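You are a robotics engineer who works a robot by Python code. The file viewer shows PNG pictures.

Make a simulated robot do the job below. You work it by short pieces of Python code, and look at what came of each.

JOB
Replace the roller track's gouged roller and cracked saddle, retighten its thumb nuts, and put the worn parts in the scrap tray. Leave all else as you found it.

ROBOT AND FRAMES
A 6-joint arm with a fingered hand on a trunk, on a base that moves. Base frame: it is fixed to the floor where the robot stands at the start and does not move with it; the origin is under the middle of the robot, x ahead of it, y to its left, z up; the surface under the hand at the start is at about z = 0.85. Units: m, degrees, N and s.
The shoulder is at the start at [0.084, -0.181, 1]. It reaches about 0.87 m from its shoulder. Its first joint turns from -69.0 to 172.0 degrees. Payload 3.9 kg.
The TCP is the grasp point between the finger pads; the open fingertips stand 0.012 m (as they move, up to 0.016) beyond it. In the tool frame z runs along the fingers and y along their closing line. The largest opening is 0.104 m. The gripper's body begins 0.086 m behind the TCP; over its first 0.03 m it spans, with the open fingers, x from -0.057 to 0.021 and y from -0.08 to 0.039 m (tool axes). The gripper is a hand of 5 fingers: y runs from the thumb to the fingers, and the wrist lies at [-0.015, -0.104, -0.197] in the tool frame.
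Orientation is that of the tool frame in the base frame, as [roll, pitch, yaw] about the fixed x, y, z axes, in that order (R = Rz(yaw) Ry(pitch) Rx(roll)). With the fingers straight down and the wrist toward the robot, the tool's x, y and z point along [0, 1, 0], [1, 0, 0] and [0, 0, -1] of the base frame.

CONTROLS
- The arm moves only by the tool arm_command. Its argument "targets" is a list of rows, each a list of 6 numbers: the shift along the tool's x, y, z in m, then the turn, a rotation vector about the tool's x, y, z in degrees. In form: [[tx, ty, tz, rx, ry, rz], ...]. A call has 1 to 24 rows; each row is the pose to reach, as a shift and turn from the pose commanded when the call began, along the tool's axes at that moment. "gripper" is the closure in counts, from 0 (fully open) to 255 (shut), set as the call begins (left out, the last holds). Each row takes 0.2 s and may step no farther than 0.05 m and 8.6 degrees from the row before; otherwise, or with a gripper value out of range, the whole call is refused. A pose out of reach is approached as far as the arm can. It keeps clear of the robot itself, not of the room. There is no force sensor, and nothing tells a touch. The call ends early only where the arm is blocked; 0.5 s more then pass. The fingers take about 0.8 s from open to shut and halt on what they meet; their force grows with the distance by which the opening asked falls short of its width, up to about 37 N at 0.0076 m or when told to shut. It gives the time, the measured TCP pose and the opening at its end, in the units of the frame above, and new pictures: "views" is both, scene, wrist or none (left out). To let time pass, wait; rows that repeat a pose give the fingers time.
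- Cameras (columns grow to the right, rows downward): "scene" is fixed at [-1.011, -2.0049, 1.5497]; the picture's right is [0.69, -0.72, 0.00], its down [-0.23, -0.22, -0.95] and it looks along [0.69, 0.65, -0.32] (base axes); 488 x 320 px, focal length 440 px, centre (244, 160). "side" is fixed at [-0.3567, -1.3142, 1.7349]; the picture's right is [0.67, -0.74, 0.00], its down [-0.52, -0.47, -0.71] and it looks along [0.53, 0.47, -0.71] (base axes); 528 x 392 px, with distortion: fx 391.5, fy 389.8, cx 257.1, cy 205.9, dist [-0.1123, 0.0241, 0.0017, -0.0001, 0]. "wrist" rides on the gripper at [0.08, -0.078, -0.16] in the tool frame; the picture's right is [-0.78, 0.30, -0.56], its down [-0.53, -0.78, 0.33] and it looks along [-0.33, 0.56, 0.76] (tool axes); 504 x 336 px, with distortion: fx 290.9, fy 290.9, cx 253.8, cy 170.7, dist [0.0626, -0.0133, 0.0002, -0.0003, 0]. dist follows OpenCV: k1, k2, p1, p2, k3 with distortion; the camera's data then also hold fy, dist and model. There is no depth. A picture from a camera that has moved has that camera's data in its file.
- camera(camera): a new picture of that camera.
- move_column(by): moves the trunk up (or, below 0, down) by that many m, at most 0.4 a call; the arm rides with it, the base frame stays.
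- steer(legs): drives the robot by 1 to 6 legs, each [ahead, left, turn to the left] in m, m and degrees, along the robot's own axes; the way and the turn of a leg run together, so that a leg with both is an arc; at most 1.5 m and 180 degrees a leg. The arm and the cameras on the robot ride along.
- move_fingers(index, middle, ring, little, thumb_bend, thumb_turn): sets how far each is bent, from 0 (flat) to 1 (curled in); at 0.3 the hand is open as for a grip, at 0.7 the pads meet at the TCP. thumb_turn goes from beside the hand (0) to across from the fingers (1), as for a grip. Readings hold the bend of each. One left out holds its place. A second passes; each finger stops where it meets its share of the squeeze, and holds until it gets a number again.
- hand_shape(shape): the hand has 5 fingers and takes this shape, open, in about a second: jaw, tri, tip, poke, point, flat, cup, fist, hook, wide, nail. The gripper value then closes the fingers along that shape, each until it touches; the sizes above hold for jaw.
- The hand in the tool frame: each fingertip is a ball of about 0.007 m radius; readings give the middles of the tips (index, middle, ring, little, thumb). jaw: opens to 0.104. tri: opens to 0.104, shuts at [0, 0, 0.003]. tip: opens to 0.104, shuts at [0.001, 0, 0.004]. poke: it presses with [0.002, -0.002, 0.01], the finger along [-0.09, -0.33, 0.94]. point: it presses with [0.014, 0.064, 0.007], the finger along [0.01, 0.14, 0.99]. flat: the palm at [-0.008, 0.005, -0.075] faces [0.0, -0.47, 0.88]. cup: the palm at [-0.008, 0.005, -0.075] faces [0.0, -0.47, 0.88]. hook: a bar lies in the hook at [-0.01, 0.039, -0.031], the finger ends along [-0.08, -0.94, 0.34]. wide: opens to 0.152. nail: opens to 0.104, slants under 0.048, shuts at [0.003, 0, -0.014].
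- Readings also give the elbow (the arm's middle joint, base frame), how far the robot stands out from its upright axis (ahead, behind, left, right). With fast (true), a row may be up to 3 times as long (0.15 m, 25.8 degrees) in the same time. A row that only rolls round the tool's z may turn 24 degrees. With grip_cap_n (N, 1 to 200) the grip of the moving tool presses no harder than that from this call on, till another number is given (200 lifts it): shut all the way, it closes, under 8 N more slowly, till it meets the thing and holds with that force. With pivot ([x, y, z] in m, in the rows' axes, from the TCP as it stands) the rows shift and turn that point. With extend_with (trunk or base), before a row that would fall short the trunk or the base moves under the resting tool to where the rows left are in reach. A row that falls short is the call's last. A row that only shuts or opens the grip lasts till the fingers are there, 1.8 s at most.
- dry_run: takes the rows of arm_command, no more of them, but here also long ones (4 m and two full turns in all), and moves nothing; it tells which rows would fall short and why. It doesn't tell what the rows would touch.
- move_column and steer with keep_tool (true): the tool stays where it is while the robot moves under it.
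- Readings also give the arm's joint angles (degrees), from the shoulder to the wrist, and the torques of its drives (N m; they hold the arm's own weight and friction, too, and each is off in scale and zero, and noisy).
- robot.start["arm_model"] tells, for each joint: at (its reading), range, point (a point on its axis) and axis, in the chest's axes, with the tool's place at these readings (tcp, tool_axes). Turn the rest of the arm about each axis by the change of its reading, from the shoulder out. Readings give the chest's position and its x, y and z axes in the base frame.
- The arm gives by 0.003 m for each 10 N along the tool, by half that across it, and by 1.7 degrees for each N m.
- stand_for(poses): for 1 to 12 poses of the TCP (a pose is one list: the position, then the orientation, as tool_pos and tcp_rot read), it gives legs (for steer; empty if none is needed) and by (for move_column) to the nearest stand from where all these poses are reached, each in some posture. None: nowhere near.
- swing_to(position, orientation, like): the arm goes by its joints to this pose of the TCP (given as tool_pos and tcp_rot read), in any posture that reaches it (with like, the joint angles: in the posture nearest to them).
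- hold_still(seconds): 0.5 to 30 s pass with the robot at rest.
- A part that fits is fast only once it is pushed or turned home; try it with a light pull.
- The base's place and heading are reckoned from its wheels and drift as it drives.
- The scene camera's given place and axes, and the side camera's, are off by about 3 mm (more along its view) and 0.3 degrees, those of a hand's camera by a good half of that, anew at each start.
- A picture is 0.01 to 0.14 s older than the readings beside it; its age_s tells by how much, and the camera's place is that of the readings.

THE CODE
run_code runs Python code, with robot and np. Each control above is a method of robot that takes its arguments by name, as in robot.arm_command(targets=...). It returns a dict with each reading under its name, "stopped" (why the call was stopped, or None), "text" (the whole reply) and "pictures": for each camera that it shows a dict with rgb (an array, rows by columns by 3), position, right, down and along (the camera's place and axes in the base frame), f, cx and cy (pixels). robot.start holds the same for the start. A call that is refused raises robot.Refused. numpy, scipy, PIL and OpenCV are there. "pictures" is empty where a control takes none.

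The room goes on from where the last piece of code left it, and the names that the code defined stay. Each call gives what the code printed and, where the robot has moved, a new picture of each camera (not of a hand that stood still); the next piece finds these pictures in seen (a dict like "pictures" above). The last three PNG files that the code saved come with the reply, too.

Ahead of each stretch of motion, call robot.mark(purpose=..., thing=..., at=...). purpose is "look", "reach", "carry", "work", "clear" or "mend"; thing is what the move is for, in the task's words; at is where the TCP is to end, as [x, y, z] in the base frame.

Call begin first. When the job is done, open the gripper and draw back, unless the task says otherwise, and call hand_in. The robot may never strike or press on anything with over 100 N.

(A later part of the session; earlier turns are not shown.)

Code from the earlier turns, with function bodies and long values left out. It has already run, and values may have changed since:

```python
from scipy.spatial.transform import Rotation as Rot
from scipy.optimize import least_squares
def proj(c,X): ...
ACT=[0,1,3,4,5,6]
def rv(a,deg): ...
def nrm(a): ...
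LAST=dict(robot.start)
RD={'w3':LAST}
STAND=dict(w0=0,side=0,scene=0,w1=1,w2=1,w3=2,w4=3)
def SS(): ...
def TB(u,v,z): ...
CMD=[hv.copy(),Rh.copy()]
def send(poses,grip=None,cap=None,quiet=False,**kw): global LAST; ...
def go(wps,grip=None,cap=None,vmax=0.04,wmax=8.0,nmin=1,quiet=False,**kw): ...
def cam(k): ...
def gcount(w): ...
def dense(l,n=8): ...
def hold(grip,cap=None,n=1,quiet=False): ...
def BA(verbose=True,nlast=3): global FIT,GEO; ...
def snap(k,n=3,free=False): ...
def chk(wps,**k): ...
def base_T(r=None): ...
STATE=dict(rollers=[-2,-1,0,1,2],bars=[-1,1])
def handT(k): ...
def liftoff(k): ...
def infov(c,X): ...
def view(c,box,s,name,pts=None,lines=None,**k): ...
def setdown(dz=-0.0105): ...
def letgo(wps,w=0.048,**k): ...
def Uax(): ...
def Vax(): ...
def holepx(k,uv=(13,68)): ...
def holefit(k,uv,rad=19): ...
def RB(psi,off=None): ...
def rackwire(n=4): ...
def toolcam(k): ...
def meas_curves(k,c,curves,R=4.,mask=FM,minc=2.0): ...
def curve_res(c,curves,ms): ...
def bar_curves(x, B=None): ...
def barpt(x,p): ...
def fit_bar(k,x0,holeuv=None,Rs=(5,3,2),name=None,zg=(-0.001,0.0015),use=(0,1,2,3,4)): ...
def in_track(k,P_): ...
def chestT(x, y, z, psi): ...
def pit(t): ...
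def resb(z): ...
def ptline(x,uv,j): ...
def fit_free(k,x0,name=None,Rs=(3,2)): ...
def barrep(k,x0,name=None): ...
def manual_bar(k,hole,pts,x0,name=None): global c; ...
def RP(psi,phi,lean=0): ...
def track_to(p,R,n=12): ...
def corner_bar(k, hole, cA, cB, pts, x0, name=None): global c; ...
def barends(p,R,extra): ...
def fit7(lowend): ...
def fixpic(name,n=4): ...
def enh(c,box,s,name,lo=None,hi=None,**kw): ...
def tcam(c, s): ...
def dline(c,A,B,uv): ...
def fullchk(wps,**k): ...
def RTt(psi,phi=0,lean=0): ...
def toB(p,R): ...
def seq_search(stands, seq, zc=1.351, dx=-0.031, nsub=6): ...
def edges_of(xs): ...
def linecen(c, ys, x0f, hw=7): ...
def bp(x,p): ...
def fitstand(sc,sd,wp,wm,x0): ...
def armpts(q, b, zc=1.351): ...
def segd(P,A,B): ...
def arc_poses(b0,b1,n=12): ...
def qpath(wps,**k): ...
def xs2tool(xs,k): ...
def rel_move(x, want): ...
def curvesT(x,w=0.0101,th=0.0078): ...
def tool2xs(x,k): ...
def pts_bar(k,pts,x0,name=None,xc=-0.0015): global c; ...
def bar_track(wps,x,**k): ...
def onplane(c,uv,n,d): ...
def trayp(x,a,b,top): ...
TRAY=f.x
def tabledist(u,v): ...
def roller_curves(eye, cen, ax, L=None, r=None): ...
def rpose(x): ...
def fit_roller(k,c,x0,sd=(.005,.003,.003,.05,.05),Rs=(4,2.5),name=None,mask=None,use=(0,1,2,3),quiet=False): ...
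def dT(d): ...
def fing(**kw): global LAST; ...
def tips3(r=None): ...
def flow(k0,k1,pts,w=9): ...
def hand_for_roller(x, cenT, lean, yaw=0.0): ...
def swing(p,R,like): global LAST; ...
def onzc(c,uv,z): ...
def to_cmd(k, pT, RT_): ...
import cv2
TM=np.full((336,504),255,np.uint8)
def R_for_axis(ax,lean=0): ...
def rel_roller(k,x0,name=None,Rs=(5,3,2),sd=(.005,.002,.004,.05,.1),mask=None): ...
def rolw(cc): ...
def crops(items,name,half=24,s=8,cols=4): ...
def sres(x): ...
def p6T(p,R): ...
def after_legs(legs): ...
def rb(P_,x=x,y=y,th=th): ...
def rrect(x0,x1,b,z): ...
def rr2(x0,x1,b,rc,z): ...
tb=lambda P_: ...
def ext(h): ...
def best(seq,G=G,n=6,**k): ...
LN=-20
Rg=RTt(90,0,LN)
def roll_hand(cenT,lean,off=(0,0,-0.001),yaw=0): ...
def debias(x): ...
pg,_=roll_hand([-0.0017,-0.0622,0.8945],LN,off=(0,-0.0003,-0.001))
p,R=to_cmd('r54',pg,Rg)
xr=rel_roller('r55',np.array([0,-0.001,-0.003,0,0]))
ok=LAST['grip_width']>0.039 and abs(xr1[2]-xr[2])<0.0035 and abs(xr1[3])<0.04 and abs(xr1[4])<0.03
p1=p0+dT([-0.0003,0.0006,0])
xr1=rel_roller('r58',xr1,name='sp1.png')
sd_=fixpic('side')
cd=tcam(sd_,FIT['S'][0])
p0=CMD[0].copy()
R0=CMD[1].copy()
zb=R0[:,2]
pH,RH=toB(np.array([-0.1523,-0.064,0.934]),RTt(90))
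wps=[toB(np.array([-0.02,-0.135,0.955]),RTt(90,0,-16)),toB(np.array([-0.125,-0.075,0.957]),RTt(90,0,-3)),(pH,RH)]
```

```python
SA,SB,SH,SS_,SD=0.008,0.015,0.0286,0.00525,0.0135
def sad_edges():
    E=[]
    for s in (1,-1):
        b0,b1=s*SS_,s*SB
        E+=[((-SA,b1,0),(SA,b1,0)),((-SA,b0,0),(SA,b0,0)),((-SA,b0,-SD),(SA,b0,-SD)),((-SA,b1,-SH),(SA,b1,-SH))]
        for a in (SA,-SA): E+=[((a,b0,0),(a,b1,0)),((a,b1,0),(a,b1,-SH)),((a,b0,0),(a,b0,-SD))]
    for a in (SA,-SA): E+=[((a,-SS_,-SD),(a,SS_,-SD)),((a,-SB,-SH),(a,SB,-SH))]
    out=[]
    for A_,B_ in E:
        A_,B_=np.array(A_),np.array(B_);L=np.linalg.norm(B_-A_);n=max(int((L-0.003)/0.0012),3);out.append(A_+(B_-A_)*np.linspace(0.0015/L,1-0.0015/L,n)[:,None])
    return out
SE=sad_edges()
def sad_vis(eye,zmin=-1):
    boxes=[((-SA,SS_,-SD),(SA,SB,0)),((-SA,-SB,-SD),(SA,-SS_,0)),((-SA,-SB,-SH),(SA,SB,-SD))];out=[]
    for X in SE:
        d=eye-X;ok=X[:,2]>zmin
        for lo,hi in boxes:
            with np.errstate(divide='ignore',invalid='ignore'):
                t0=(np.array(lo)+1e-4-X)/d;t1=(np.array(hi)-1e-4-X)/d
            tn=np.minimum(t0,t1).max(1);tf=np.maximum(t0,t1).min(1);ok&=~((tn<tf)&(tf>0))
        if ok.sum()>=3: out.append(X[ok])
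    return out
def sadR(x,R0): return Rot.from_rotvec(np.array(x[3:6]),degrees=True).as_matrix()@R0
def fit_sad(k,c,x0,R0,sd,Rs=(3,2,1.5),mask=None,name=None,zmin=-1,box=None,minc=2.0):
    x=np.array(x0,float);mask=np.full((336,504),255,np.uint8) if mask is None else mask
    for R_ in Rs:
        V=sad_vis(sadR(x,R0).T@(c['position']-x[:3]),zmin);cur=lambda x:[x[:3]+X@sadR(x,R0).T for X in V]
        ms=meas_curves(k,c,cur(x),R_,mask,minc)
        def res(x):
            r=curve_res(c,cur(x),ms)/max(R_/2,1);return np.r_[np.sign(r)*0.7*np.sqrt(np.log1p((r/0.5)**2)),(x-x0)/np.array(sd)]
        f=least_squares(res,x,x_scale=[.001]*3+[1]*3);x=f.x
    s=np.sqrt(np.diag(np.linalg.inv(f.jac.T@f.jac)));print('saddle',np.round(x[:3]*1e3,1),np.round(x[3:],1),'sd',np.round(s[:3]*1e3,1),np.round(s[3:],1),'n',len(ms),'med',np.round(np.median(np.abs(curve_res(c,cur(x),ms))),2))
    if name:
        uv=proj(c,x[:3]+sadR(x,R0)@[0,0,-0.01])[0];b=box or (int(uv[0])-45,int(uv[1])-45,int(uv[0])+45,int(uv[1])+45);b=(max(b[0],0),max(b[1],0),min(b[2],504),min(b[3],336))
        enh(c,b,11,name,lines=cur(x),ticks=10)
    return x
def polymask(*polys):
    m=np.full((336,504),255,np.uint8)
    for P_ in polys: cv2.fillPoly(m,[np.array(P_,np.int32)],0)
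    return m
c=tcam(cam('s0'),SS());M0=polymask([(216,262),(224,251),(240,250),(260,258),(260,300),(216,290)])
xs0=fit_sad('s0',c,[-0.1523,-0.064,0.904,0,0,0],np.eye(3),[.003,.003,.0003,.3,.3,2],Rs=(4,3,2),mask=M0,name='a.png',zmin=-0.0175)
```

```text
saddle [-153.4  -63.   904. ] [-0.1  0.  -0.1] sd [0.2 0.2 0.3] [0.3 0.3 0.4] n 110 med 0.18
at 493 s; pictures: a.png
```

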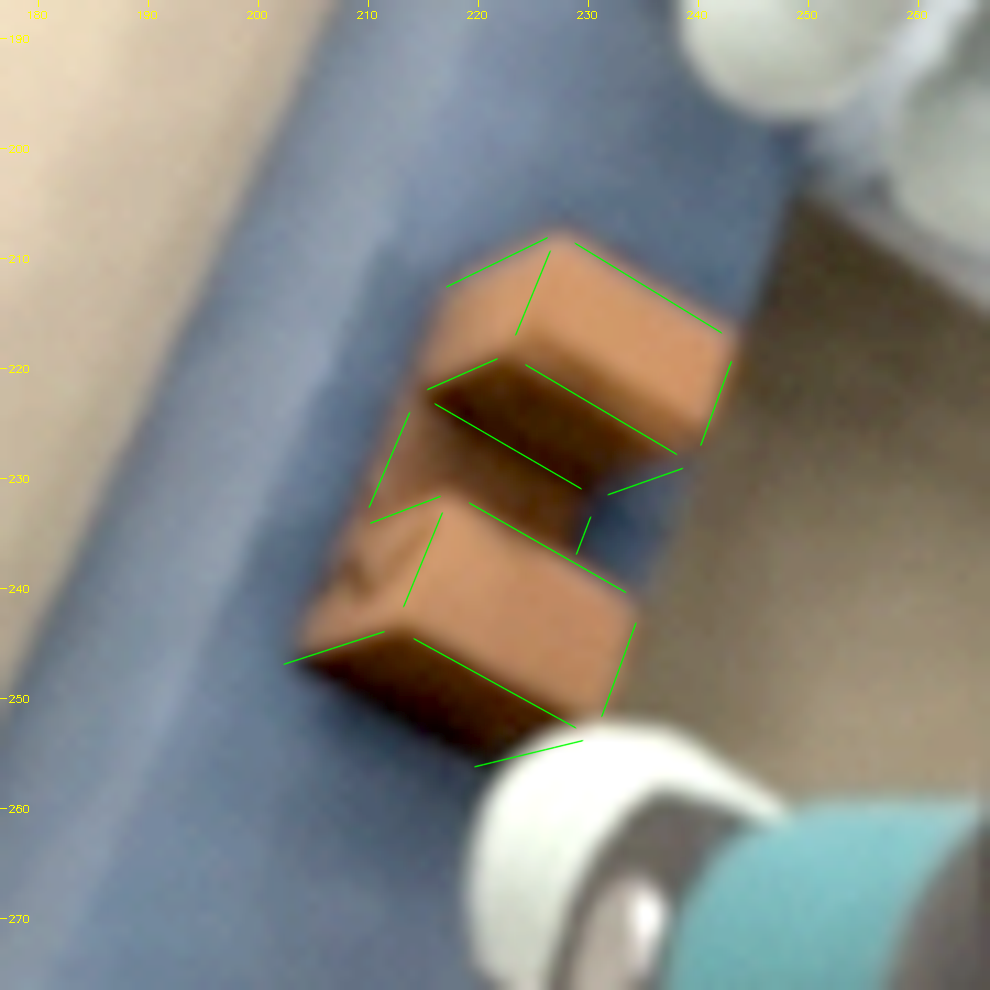

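```python
tc=toolcam('s0');print('grip centre in the tool frame',onplane(tc,(254.6,223.7),np.array([0,0,1.]),-0.004))
p,R=to_cmd('s0',[xs0[0],xs0[1]+0.0003,0.9012],RTt(90))
send([(p+[0,0,d],R) for d in (0.026,0.015,0.006,0.002,0)])
snap('s1',n=4,free=True)
RS0=np.diag([-1.,1,-1])   # saddle axes in the tool frame when held with psi=90
M1=polymask([(216,262),(224,251),(240,250),(260,258),(260,300),(216,290)],[(236,175),(236,195),(250,201),(258,207),(268,212),(285,200),(285,170)])
xt=fit_sad('s1',toolcam('s1'),[0,0,-0.003,0,0,0],RS0,[.003,.003,.001,.5,.5,2],Rs=(4,3,2),mask=M1,name='a.png',zmin=-0.0175)
```

```text
grip centre in the tool frame [-0.0002 -0.0002 -0.004 ]
t 494.3 stop None dp mm [ 0.  -1.1  2.7] dr [ 0.2  0.1 -0.1] w 0.0408 at [-0.1523 -0.0628  0.9029]
saddle [ 0.6 -1.5 -2.8] [0.1 0.1 0.5] sd [0.4 0.4 0.8] [0.4 0.5 0.4] n 97 med 0.26
at 494 s; pictures: scene, wrist, side, a.png
```

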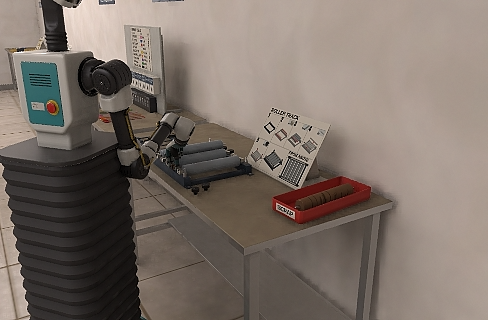

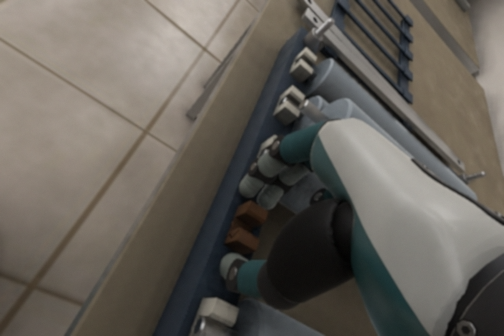

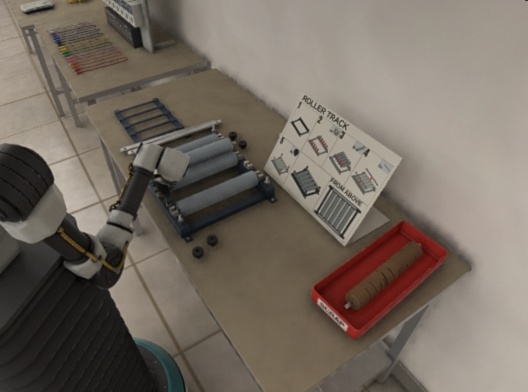

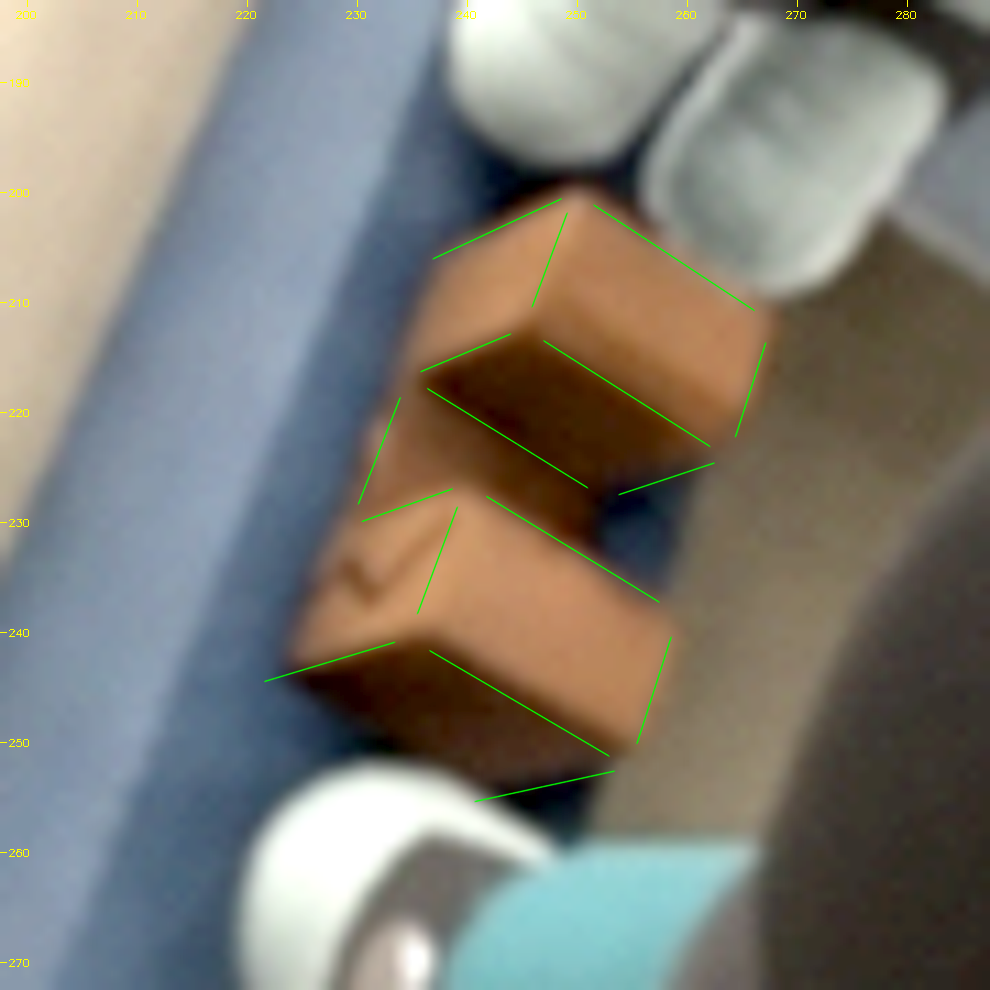

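```python
send([(CMD[0]+dT([-0.0005,-0.001,-0.0005]),CMD[1].copy())],grip=255,cap=14)
hold(255,n=1)
snap('s2',n=2,free=False)
M2=polymask([(221,252),(228,243),(242,242),(262,250),(262,300),(221,290)],[(236,175),(234,200),(246,205),(250,200),(262,208),(268,214),(285,204),(285,170)])
xt2=fit_sad('s2',toolcam('s2'),xt,RS0,[.002,.002,.001,1,1,2],Rs=(3,2),mask=M2,name='a.png',zmin=-0.0175);print(LAST['fingertips'],LAST['joint torques'])
robot.mark(purpose='work',thing='cracked saddle',at=[float(a) for a in CMD[0]+[0,0,0.015]])
p0=CMD[0].copy();R0=CMD[1].copy()
send([(p0+[0,0,d],R0) for d in (0.002,0.005,0.009,0.015)])
snap('s3',n=2,free=False)
xt3=fit_sad('s3',toolcam('s3'),xt2,RS0,[.002,.002,.002,3,3,3],Rs=(3,2),mask=M2,name='b.png');print(LAST['fingertips'],LAST['joint torques'])
```

```text
t 495.0 stop None dp mm [ 0.4 -0.5  3.5] dr [ 0.3  0.1 -0.1] w 0.0278 at [-0.1527 -0.0631  0.9032]
t 495.8 stop None dp mm [ 0.4 -0.8  2.9] dr [ 0.2  0.1 -0.1] w 0.0275 at [-0.1526 -0.0634  0.9026]
saddle [ 0.6 -1.2 -3.6] [ 0.6  0.9 -0.5] sd [0.4 0.4 0.8] [0.6 0.8 0.5] n 78 med 0.27
[[0.0097, 0.0199, 0.0023], [-0.0073, 0.0199, 0.0041], [-0.0257, -0.0067, -0.0605], [-0.0355, -0.0081, -0.0661], [0.0006, -0.0206, 0.0022]] [10.64, -0.05, -0.09, 6.28, -0.33, 0.25, 0.04]
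t 497.0 stop None dp mm [-1.4  0.6  2.3] dr [ 0.1  0.1 -0.1] w 0.0266 at [-0.1547 -0.0625  0.917 ]
saddle [ 0.  -1.2 -3. ] [-0.6  0.2  1.4] sd [0.5 0.5 1.1] [0.6 0.5 0.5] n 114 med 0.17
[[0.0093, 0.02, 0.0032], [-0.0091, 0.0196, 0.0036], [-0.0243, -0.0042, -0.0651], [-0.0371, -0.0065, -0.0694], [0.0008, -0.0203, 0.0025]] [11.43, -0.62, -0.11, 6.62, -0.16, 0.44, 0.04]
at 497 s; pictures: scene, wrist, side, a.png, b.png
```

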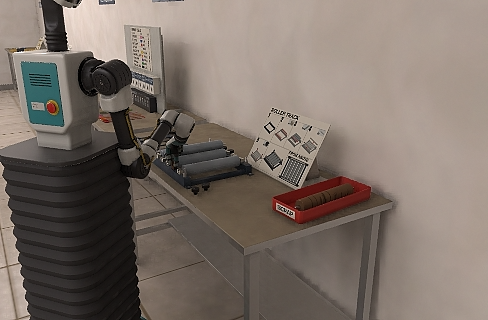

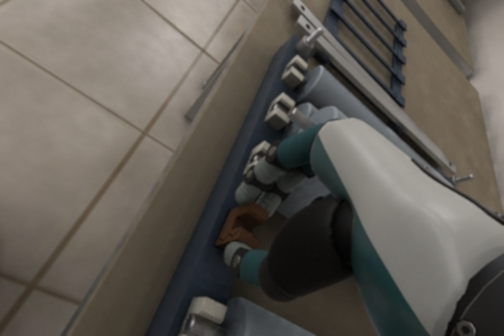

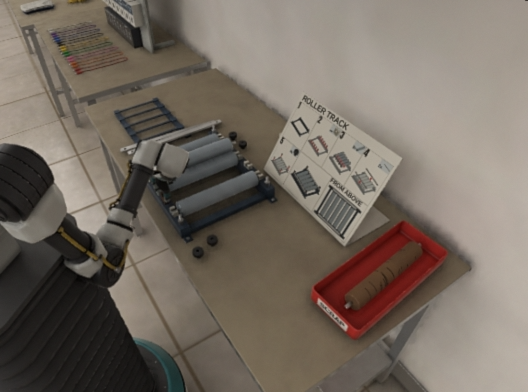

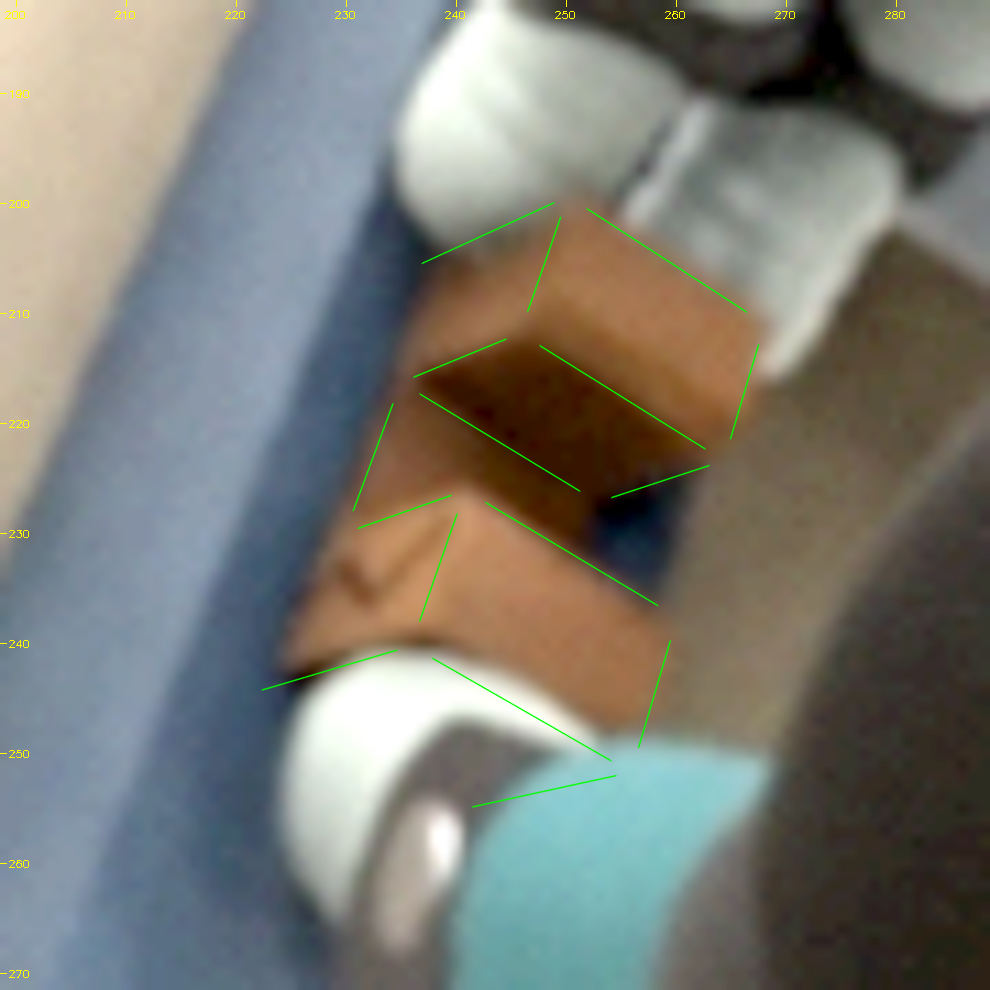

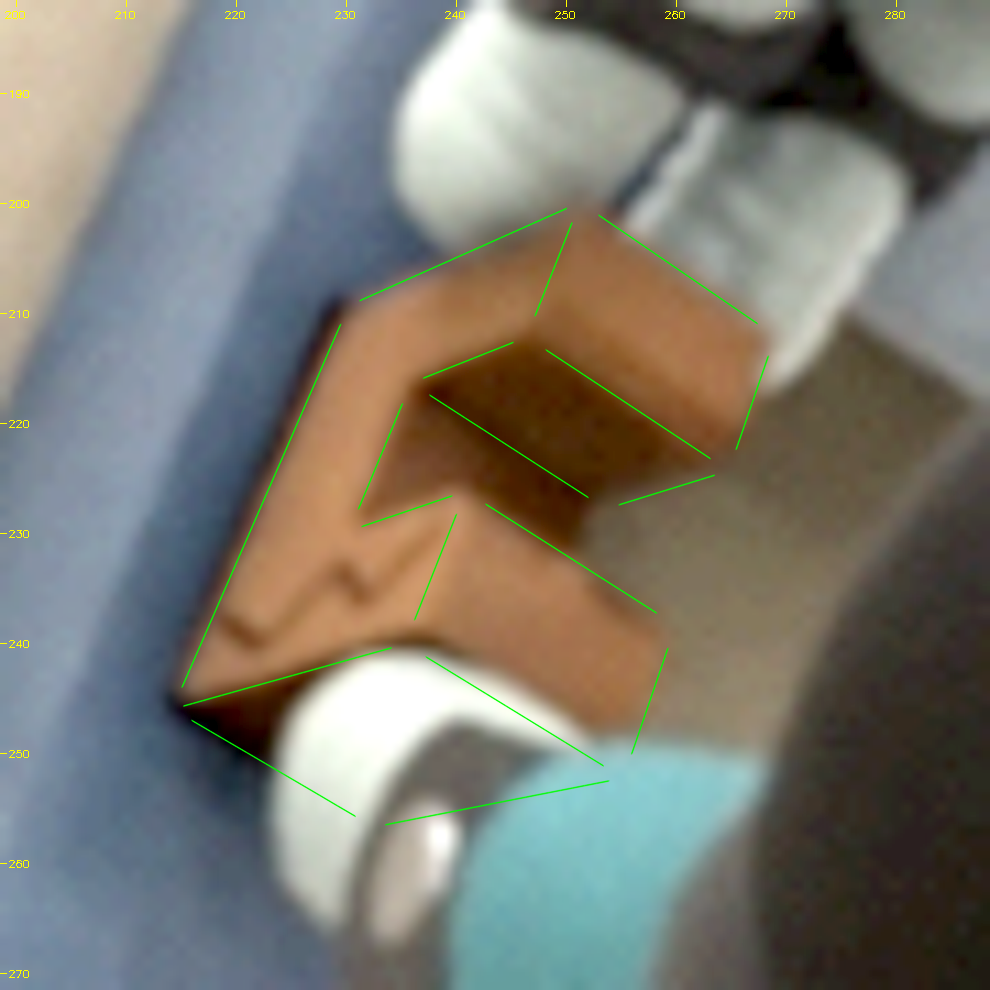

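```python
sd_=fixpic('side');cd=tcam(sd_,FIT['S'][0])
for psi,phi,ln in ((5,-15,0),(-5,-15,0),(-15,-15,0),(0,-10,-10)):
    wps=[toB(np.array([-0.152,-0.066,0.955]),RTt(90)),toB(np.array([-0.10,-0.15,0.975]),RTt(75,-3)),toB(np.array([0.02,-0.33,0.975]),RTt(40,phi*0.6,ln*.5)),toB(np.array([0.095,-0.55,0.955]),RTt(psi+4,phi,ln)),toB(np.array([0.105,-0.596,0.935]),RTt(psi,phi,ln)),toB(np.array([0.105,-0.596,0.877]),RTt(psi,phi,ln))]
    Q=np.array(qpath(wps));print(psi,phi,ln,chk(wps),Q.min(0).round(),Q.max(0).round())
enh(cd,(300,210,460,350),7,'a_side.png',pts=[[0.105,-0.596,0.851]],lines=roller_curves(cd['position'],np.array([0.221,-0.637,0.876]),np.array([1,0.1,0])))
```

```text
5 -15 0 {'margin': 19.0, 'elbow': -0.037, 'err': 0.0092, 'q': [-8.0, 56.0, 66.0, 29.0, -39.0, 28.0]} [-36.  -1.   0.  66.  28. -96. -43.] [ 12.  81.   0. 119.  37. -35.  59.]
-5 -15 0 {'margin': 19.0, 'elbow': -0.037, 'err': 0.0, 'q': [-4.0, 53.0, 65.0, 21.0, -46.0, 38.0]} [-28.  -1.   0.  65.  21. -96. -43.] [ 12.  75.   0. 119.  37. -46.  56.]
-15 -15 0 {'margin': 18.9, 'elbow': -0.037, 'err': 0.0, 'q': [1.0, 50.0, 62.0, 15.0, -52.0, 45.0]} [-21.  -1.   0.  62.  15. -96. -43.] [ 12.  68.   0. 119.  37. -52.  54.]
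0 -10 -10 {'margin': -37.5, 'elbow': -0.037, 'err': 0.0416, 'q': [-94.0, 114.0, 53.0, -55.0, -20.0, 209.0]} [-94.  -1.   0.  53. -55. -96. -43.] [ 12. 114.   0. 119.  40. -14. 209.]
at 497 s; pictures: a_side.png
```

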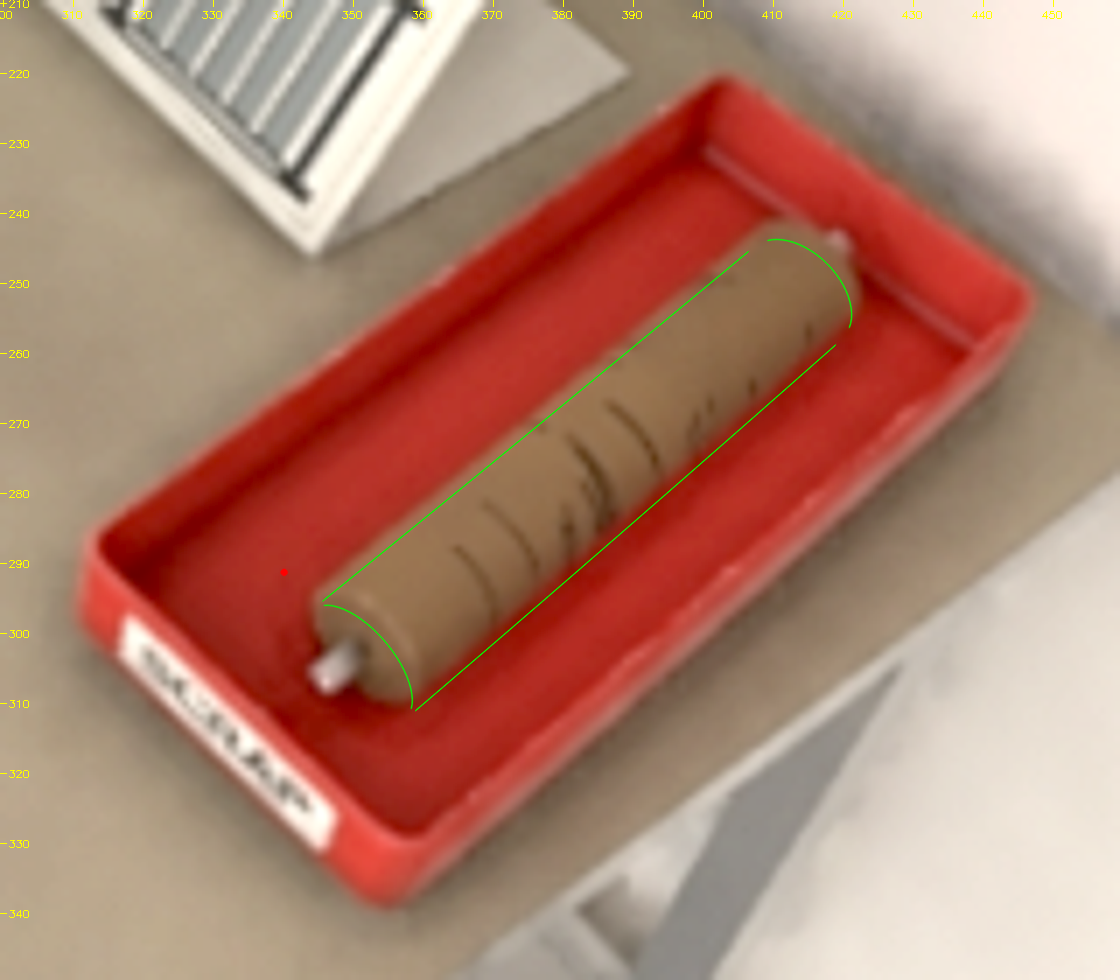

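```python
wps=[toB(np.array([-0.150,-0.066,0.955]),RTt(90)),toB(np.array([-0.07,-0.12,0.968]),RTt(72,-3)),toB(np.array([0.06,-0.30,0.95]),RTt(25,-10)),toB(np.array([0.115,-0.50,0.945]),RTt(-3,-15)),toB(np.array([0.108,-0.58,0.94]),RTt(-4,-15)),toB(np.array([0.105,-0.594,0.925]),RTt(-4,-15))]
Q=np.array(qpath(wps+[(wps[-1][0]-[0,0,0.045],wps[-1][1])]));print(chk(wps),Q.min(0).round(),Q.max(0).round())
b=base_T();mx=[]
for q in Q:
    L,H=armpts(q,b);Pp=np.r_[L,H];m=(Pp[:,1]<-0.02)&(Pp[:,1]>-0.51)
    mx.append(((0.215+(Pp[m,2]-0.8475)*0.532)-Pp[m,0]).min() if m.any() else 1)
print('board clearance',np.round(min(mx),3))
assert Q[:,1].max()<74 and min(mx)>0.04
robot.mark(purpose='carry',thing='cracked saddle',at=[float(a) for a in TB(0.105,-0.594,0.88)])
go(wps,vmax=0.04)
snap('s4',n=2,free=True);c=tcam(cam('s4'),SS())
view(c,(0,0,504,336),3,'b.png',lines=[dense([trayp(TRAY,a,b,1) for a,b in [(-1,-1),(1,-1),(1,1),(-1,1),(-1,-1)]],20)]+roller_curves(c['position'],np.array([0.224,-0.634,0.876]),np.array([1,0.1,0])),pts=[[0.105,-0.594,0.851]],ticks=20)
```

```text
{'margin': 19.6, 'elbow': -0.038, 'err': 0.0, 'q': [-13.0, 63.0, 75.0, 28.0, -48.0, 44.0]} [-13.  -0.   0.  66.  15. -95. -43.] [ 13.  63.   0. 110.  30. -45.  45.]
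board clearance 0.078
t 501.2 stop None dp mm [-1.6 -0.6  1.1] dr [0.2 0.  0. ] w 0.026 at [ 0.1037 -0.595   0.9261]
at 501 s; pictures: scene, wrist, side, b.png
```

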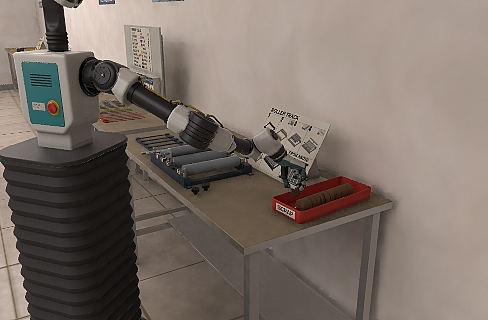

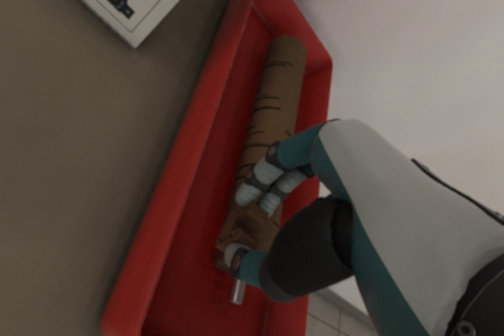

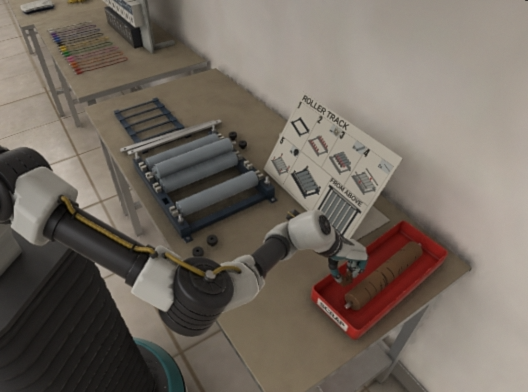

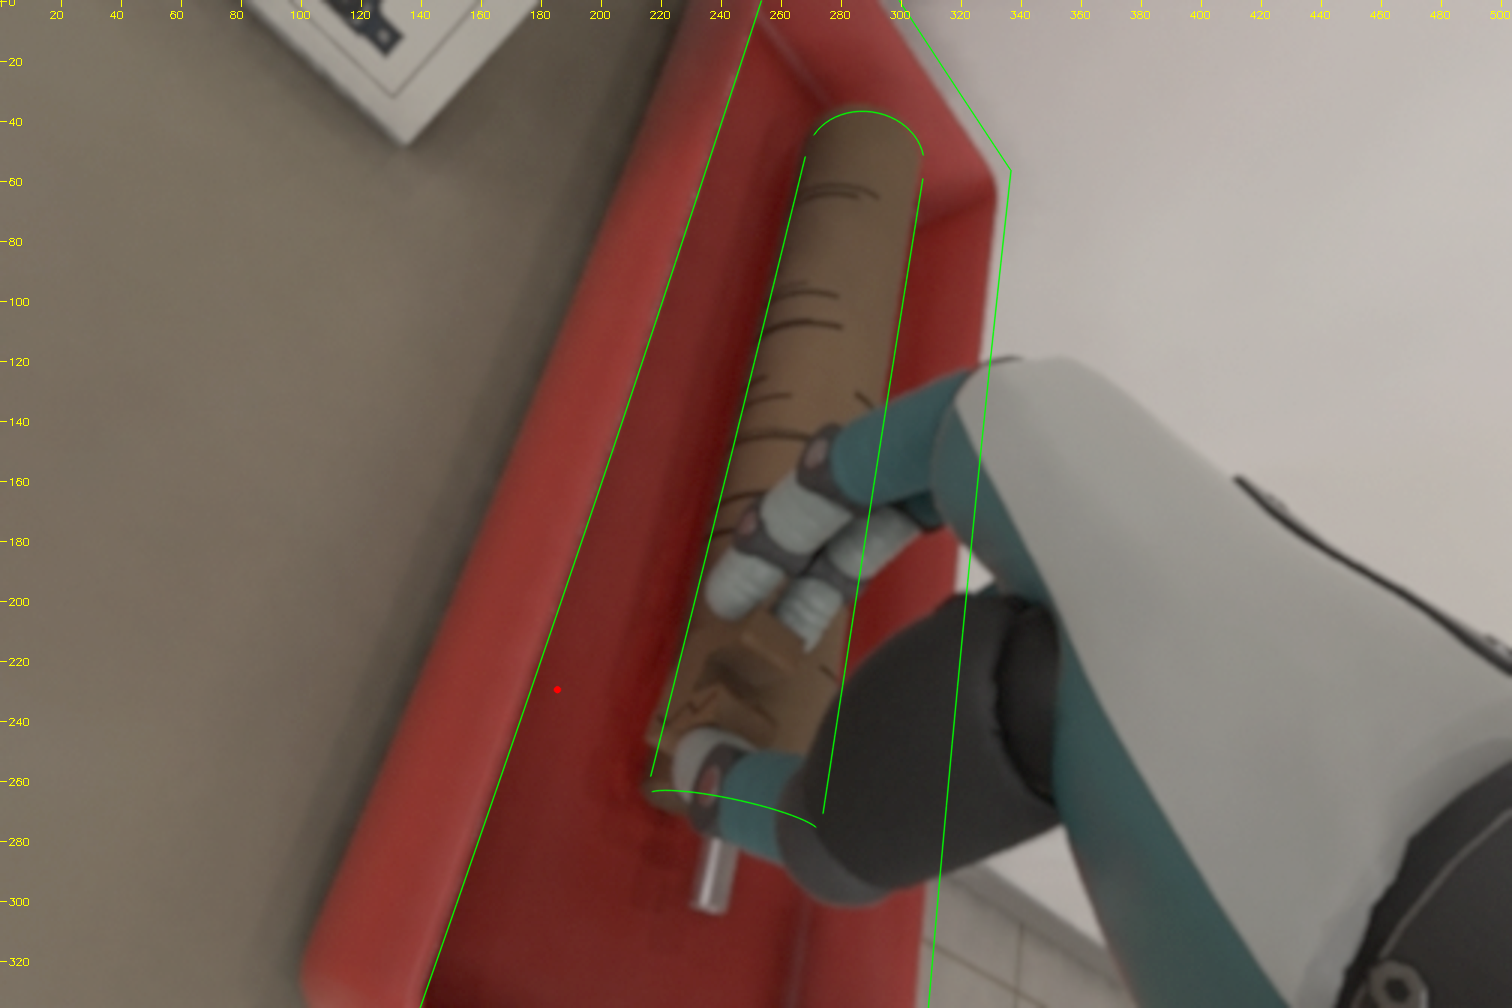

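```python
G=np.array([(u,v,h) for u in (-0.42,-0.43,-0.44,-0.46) for v in np.arange(-0.1,0.45,0.03) for h in range(30,96,5)])
for zc,dx in ((1.351,-0.031),(1.25,-0.02)):
  for ln in (0,-6,-12):
    seq=[([0.25,0.10,0.95],RTt(-24.4,0,ln)),([0.3817,0.0409,0.915],RTt(-24.4,0,ln)),([0.3817,0.0409,0.872],RTt(-24.4,0,ln))]
    w,Qs,Es=seq_search(G,seq,zc=zc,dx=dx)
    for u in (-0.42,-0.43,-0.44,-0.46):
        m=np.where(G[:,0]==u)[0];i=m[w[m].argmax()]
        if w[i]>-50: print(zc,ln,np.round(G[i],2),round(w[i],1),np.round(Qs[i]).astype(int).tolist(),np.round(Es[i][-1],2))
```

```text
1.351 0 [-0.42  0.02 70.  ] 24.3 [[-17, 61, 100, 23, -88, 108], [2, 55, 61, 20, -67, 82], [9, 49, 49, 13, -60, 79]] [ 0.01 -0.06  1.14]
1.351 0 [-0.43 -0.01 75.  ] 19.6 [[-26, 70, 99, 32, -83, 118], [-1, 58, 58, 24, -65, 85], [8, 51, 45, 16, -59, 81]] [ 0.01 -0.06  1.15]
1.351 0 [-0.44 -0.01 75.  ] 12.9 [[-23, 69, 96, 31, -83, 114], [4, 56, 52, 22, -64, 82], [14, 50, 38, 14, -56, 78]] [-0.   -0.04  1.15]
1.351 -6 [-0.42  0.08 65.  ] 28.1 [[-20, 59, 102, 13, -87, 106], [-1, 54, 64, 12, -63, 85], [5, 47, 53, 5, -57, 83]] [-0.01 -0.05  1.13]
1.351 -6 [-0.43  0.08 65.  ] 23.2 [[-18, 58, 100, 13, -86, 105], [3, 53, 60, 11, -62, 82], [9, 47, 48, 4, -55, 80]] [-0.02 -0.03  1.13]
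1.351 -6 [-0.44  0.05 70.  ] 20.3 [[-25, 66, 99, 21, -83, 114], [-1, 56, 58, 15, -61, 86], [7, 49, 45, 7, -54, 83]] [-0.02 -0.04  1.14]
1.351 -6 [-0.46  0.05 70.  ] 5.0 [[-21, 64, 94, 19, -82, 109], [9, 53, 47, 11, -57, 79], [19, 47, 30, 3, -47, 77]] [-0.03  0.01  1.15]
1.351 -12 [-0.42  0.14 60.  ] 28.4 [[-23, 56, 103, 4, -84, 105], [-2, 52, 64, 3, -59, 87], [4, 46, 53, -4, -52, 86]] [-0.03 -0.02  1.12]
1.351 -12 [-0.43  0.11 65.  ] 26.7 [[-29, 63, 103, 10, -84, 114], [-6, 55, 64, 7, -59, 91], [1, 48, 52, -1, -52, 89]] [-0.03 -0.03  1.13]
1.351 -12 [-0.44  0.02 75.  ] 23.5 [[-28, 65, 99, 16, -87, 120], [-10, 57, 61, 11, -62, 98], [0, 50, 48, 2, -55, 95]] [-0.01 -0.06  1.14]
1.351 -12 [-0.46  0.08 70.  ] 13.4 [[-33, 71, 98, 18, -79, 121], [-2, 55, 53, 8, -55, 90], [8, 49, 38, -1, -47, 88]] [-0.04 -0.    1.14]
1.25 0 [-0.42  0.26 40.  ] 26.4 [[-2, 61, 107, 26, -89, 78], [31, 45, 59, 13, -70, 45], [31, 43, 52, 10, -64, 46]] [-0.03  0.06  1.06]
1.25 0 [-0.43  0.26 40.  ] 21.5 [[2, 58, 104, 24, -89, 74], [35, 44, 54, 11, -68, 43], [35, 42, 46, 9, -61, 43]] [-0.03  0.07  1.07]
1.25 0 [-0.44  0.17 50.  ] 23.9 [[-6, 66, 106, 29, -91, 89], [25, 50, 61, 15, -73, 55], [26, 47, 54, 12, -67, 55]] [-0.03  0.01  1.06]
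1.25 0 [-0.46  0.08 60.  ] 20.1 [[-7, 70, 103, 32, -91, 97], [23, 54, 57, 16, -74, 62], [25, 50, 50, 12, -67, 62]] [-0.02 -0.02  1.07]
1.25 -6 [-0.42  0.26 40.  ] 27.4 [[-4, 59, 109, 17, -88, 79], [25, 46, 65, 9, -67, 51], [25, 43, 58, 6, -61, 52]] [-0.05  0.05  1.04]
1.25 -6 [-0.43  0.26 40.  ] 27.3 [[-1, 56, 106, 15, -88, 76], [29, 45, 60, 7, -66, 49], [29, 42, 53, 4, -59, 50]] [-0.05  0.06  1.05]
1.25 -6 [-0.44  0.23 40.  ] 23.2 [[10, 44, 101, 6, -92, 66], [35, 40, 55, 2, -65, 48], [35, 38, 48, -1, -58, 49]] [-0.05  0.06  1.05]
1.25 -6 [-0.46  0.17 50.  ] 23.6 [[0, 57, 102, 15, -91, 82], [28, 48, 57, 7, -67, 56], [28, 45, 49, 3, -60, 57]] [-0.04  0.03  1.06]
1.25 -12 [-0.42  0.29 35.  ] 29.8 [[2, 47, 106, 3, -85, 68], [28, 40, 63, 0, -61, 50], [28, 38, 56, -3, -54, 52]] [-0.06  0.07  1.03]
1.25 -12 [-0.43  0.26 40.  ] 28.9 [[-3, 54, 107, 6, -86, 77], [23, 45, 64, 2, -62, 55], [24, 41, 58, -2, -56, 57]] [-0.06  0.05  1.04]
1.25 -12 [-0.44  0.26 40.  ] 27.9 [[0, 52, 105, 6, -85, 74], [27, 43, 60, 1, -60, 53], [27, 41, 53, -3, -54, 55]] [-0.06  0.06  1.04]
1.25 -12 [-0.46  0.14 55.  ] 24.5 [[-11, 64, 106, 14, -91, 95], [15, 53, 65, 6, -67, 70], [16, 49, 58, 1, -61, 70]] [-0.05 -0.02  1.05]
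at 501 s; pictures: none, as the robot has not moved
```

```python
S10=(-0.435,0.05,70);b0=base_T()
def clear_scene(Pp,rad):
    # least clearance of points (with radii) from board, parked roller, track and wall
    u,v,z=Pp.T;nb=nrm([0.268,0,-0.146]);s=(Pp-[0.215,0,0.8475]);dn=-(s@nb);t=s@nrm([0.146,0,0.268])
    db=np.sqrt(np.maximum(dn,0)**2+np.maximum(np.maximum(v+0.05,-0.48-v),0)**2+np.maximum(t-0.31,0)**2)
    dt=np.sqrt(np.maximum(np.abs(u)-0.17,0)**2+np.maximum(np.abs(v)-0.2,0)**2+np.maximum(z-0.9255,0)**2)
    dr=np.sqrt(np.maximum(np.abs(u)-0.16,0)**2+(v-0.032)**2+(z-0.932)**2)-0.025 if STATE['rack'] else np.ones(len(u))
    return np.array([(d-rad).min() for d in (db,dt,dr,0.46-u)])
RAD=np.r_[np.full(8,0.06),np.full(8,0.055),np.linspace(0.06,0.012,8),[0.005]*4,0.025,0.005,0.005,0.005]
def relpose(pT,RT_,bfrom,bto):
    Rz=rv([0,0,1],bto[2]-bfrom[2]);return np.r_[bto[:2],0]+Rz@(np.array(pT)-np.r_[bfrom[:2],0]),Rz@RT_
for pe,psi in (([0.2,0.14,0.995],-24),([0.16,0.2,0.995],-15),([0.14,0.25,0.995],0),([0.18,0.22,0.995],-10)):
    seq=[(pe,RTt(psi,0,-3)),([0.30,0.10,0.96],RTt(-24.4,0,-4)),([0.3817,0.0409,0.915],RTt(-24.4,0,-4)),([0.3817,0.0409,0.872],RTt(-24.4,0,-4))]
    w,Qs,Es=seq_search([S10],seq);q=np.zeros(7);q[ACT]=Qs[0][0]
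    cl=np.min([clear_scene(np.concatenate(armpts(q,b)),RAD) for b in arc_poses(b0,S10,20)],0)
    q[ACT]=Qs[0][-1];cl2=clear_scene(np.concatenate(armpts(q,S10)),RAD)
    print(pe,psi,round(w[0],1),np.round(Qs[0]).astype(int).tolist(),'sweep',np.round(cl,3),'at grip',np.round(cl2,3),'now',np.round(relpose(pe,RTt(psi),S10,b0)[0],3))
print(np.round(arc_poses(b0,S10,6),3))
```

```text
[0.2, 0.14, 0.995] -24 -99.0 [[-29, 77, 114, 32, -91, 125], [-17, 65, 90, 24, -79, 104], [-2, 57, 59, 18, -62, 85], [6, 50, 47, 11, -55, 82]] sweep [0.036 0.052 0.029 0.183] at grip [0.007 0.104 0.076 0.001] now [-0.001 -0.486  0.995]
[0.16, 0.2, 0.995] -15 10.3 [[-5, 43, 111, 3, -105, 90], [-17, 65, 90, 24, -79, 104], [-2, 57, 59, 18, -62, 85], [6, 50, 47, 11, -55, 82]] sweep [0.071 0.053 0.021 0.222] at grip [0.007 0.104 0.076 0.001] now [-0.004 -0.414  0.995]
[0.14, 0.25, 0.995] 0 16.5 [[0, 34, 111, -3, -98, 73], [-17, 65, 90, 24, -79, 104], [-2, 57, 59, 18, -62, 85], [6, 50, 47, 11, -55, 82]] sweep [0.089 0.053 0.023 0.242] at grip [0.007 0.104 0.076 0.001] now [ 0.005 -0.361  0.995]
[0.18, 0.22, 0.995] -10 15.3 [[-1, 42, 107, 3, -100, 83], [-17, 65, 90, 24, -79, 104], [-2, 57, 59, 18, -62, 85], [6, 50, 47, 11, -55, 82]] sweep [0.054 0.053 0.025 0.202] at grip [0.007 0.104 0.076 0.001] now [ 0.024 -0.407  0.995]
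[[-0.59  -0.233 38.737]
 [-0.547 -0.184 44.989]
 [-0.51  -0.131 51.242]
 [-0.478 -0.073 57.495]
 [-0.453 -0.013 63.747]
 [-0.435  0.05  70.   ]]
at 501 s; pictures: none, as the robot has not moved
```

```python
p0=CMD[0].copy();R0=CMD[1].copy();p1=p0+dT([0.001,0.002,0])
send([(p1+[0,0,-d],R0) for d in (0.010,0.026,0.038,0.044,0.046)])
p0=CMD[0].copy()
robot.mark(purpose='clear',thing='cracked saddle',at=[float(a) for a in p0+[0,0,0.06]])
send([(p0,R0),(p0,R0),(p0+[0,0,0.008],R0),(p0+[0,0,0.03],R0)],grip=gcount(0.039))
robot.mark(purpose='reach',thing='spare saddle',at=[float(a) for a in TB(0.3817,0.0409,0.872)])
pc,Rc=relpose([0.165,0.21,1.0],RTt(-12,0,-3),S10,base_T())
wps=[(p0+[0,0,0.065],R0),toB(np.array([0.075,-0.52,0.975]),RTt(-20,-8,-1)),toB(pc,Rc)]
Q=np.array(qpath(wps));print(chk(wps),Q.min(0).round(),Q.max(0).round());assert Q[:,1].max()<75
go(wps,vmax=0.04)
snap('s5',n=2,free=True)
sd_=fixpic('side');cd=tcam(sd_,FIT['S'][0]);enh(cd,(300,210,460,350),7,'a_side.png')
brd=[dense([(0.215,-0.48,0.8475),(0.215,-0.05,0.8475),(0.36,-0.05,1.12),(0.36,-0.48,1.12),(0.215,-0.48,0.8475)],20),dense([(0.46,-0.3,0.8475),(0.46,0.5,0.8475)],30),dense([(0.215,-0.05,0.8475),(0.46,-0.05,0.8475)],10)]
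view(tcam(cam('w4'),FIT['S'][STAND['w4']]),(250,40,504,260),4,'a.png',lines=brd,ticks=20);view(tcam(cam('fb_l4'),FIT['S'][STAND['fb_l4']]),(200,0,504,260),4,'b.png',lines=brd,ticks=20)
```

```text
t 502.6 stop None dp mm [-0.8  0.2  1.5] dr [0.1 0.1 0. ] w 0.0262 at [ 0.1052 -0.5921  0.8805]
t 504.5 stop None dp mm [-0.7  0.8  0.8] dr [ 0.1 -0.   0. ] w 0.0397 at [ 0.1051 -0.5915  0.9098]
{'margin': 11.0, 'elbow': -0.259, 'err': 0.0, 'q': [-2.0, 41.0, 111.0, 1.0, -104.0, 85.0]} [ -24.   41.    0.   76.    1. -104.   46.] [ -2.  73.   0. 111.  29. -49.  86.]
t 507.2 stop None dp mm [ 0.1 -0.   1.7] dr [ 0.4 -0.  -0.1] w 0.0397 at [ 0.006  -0.4081  1.0017]
at 507 s; pictures: scene, wrist, side, a_side.png, a.png, b.png
```

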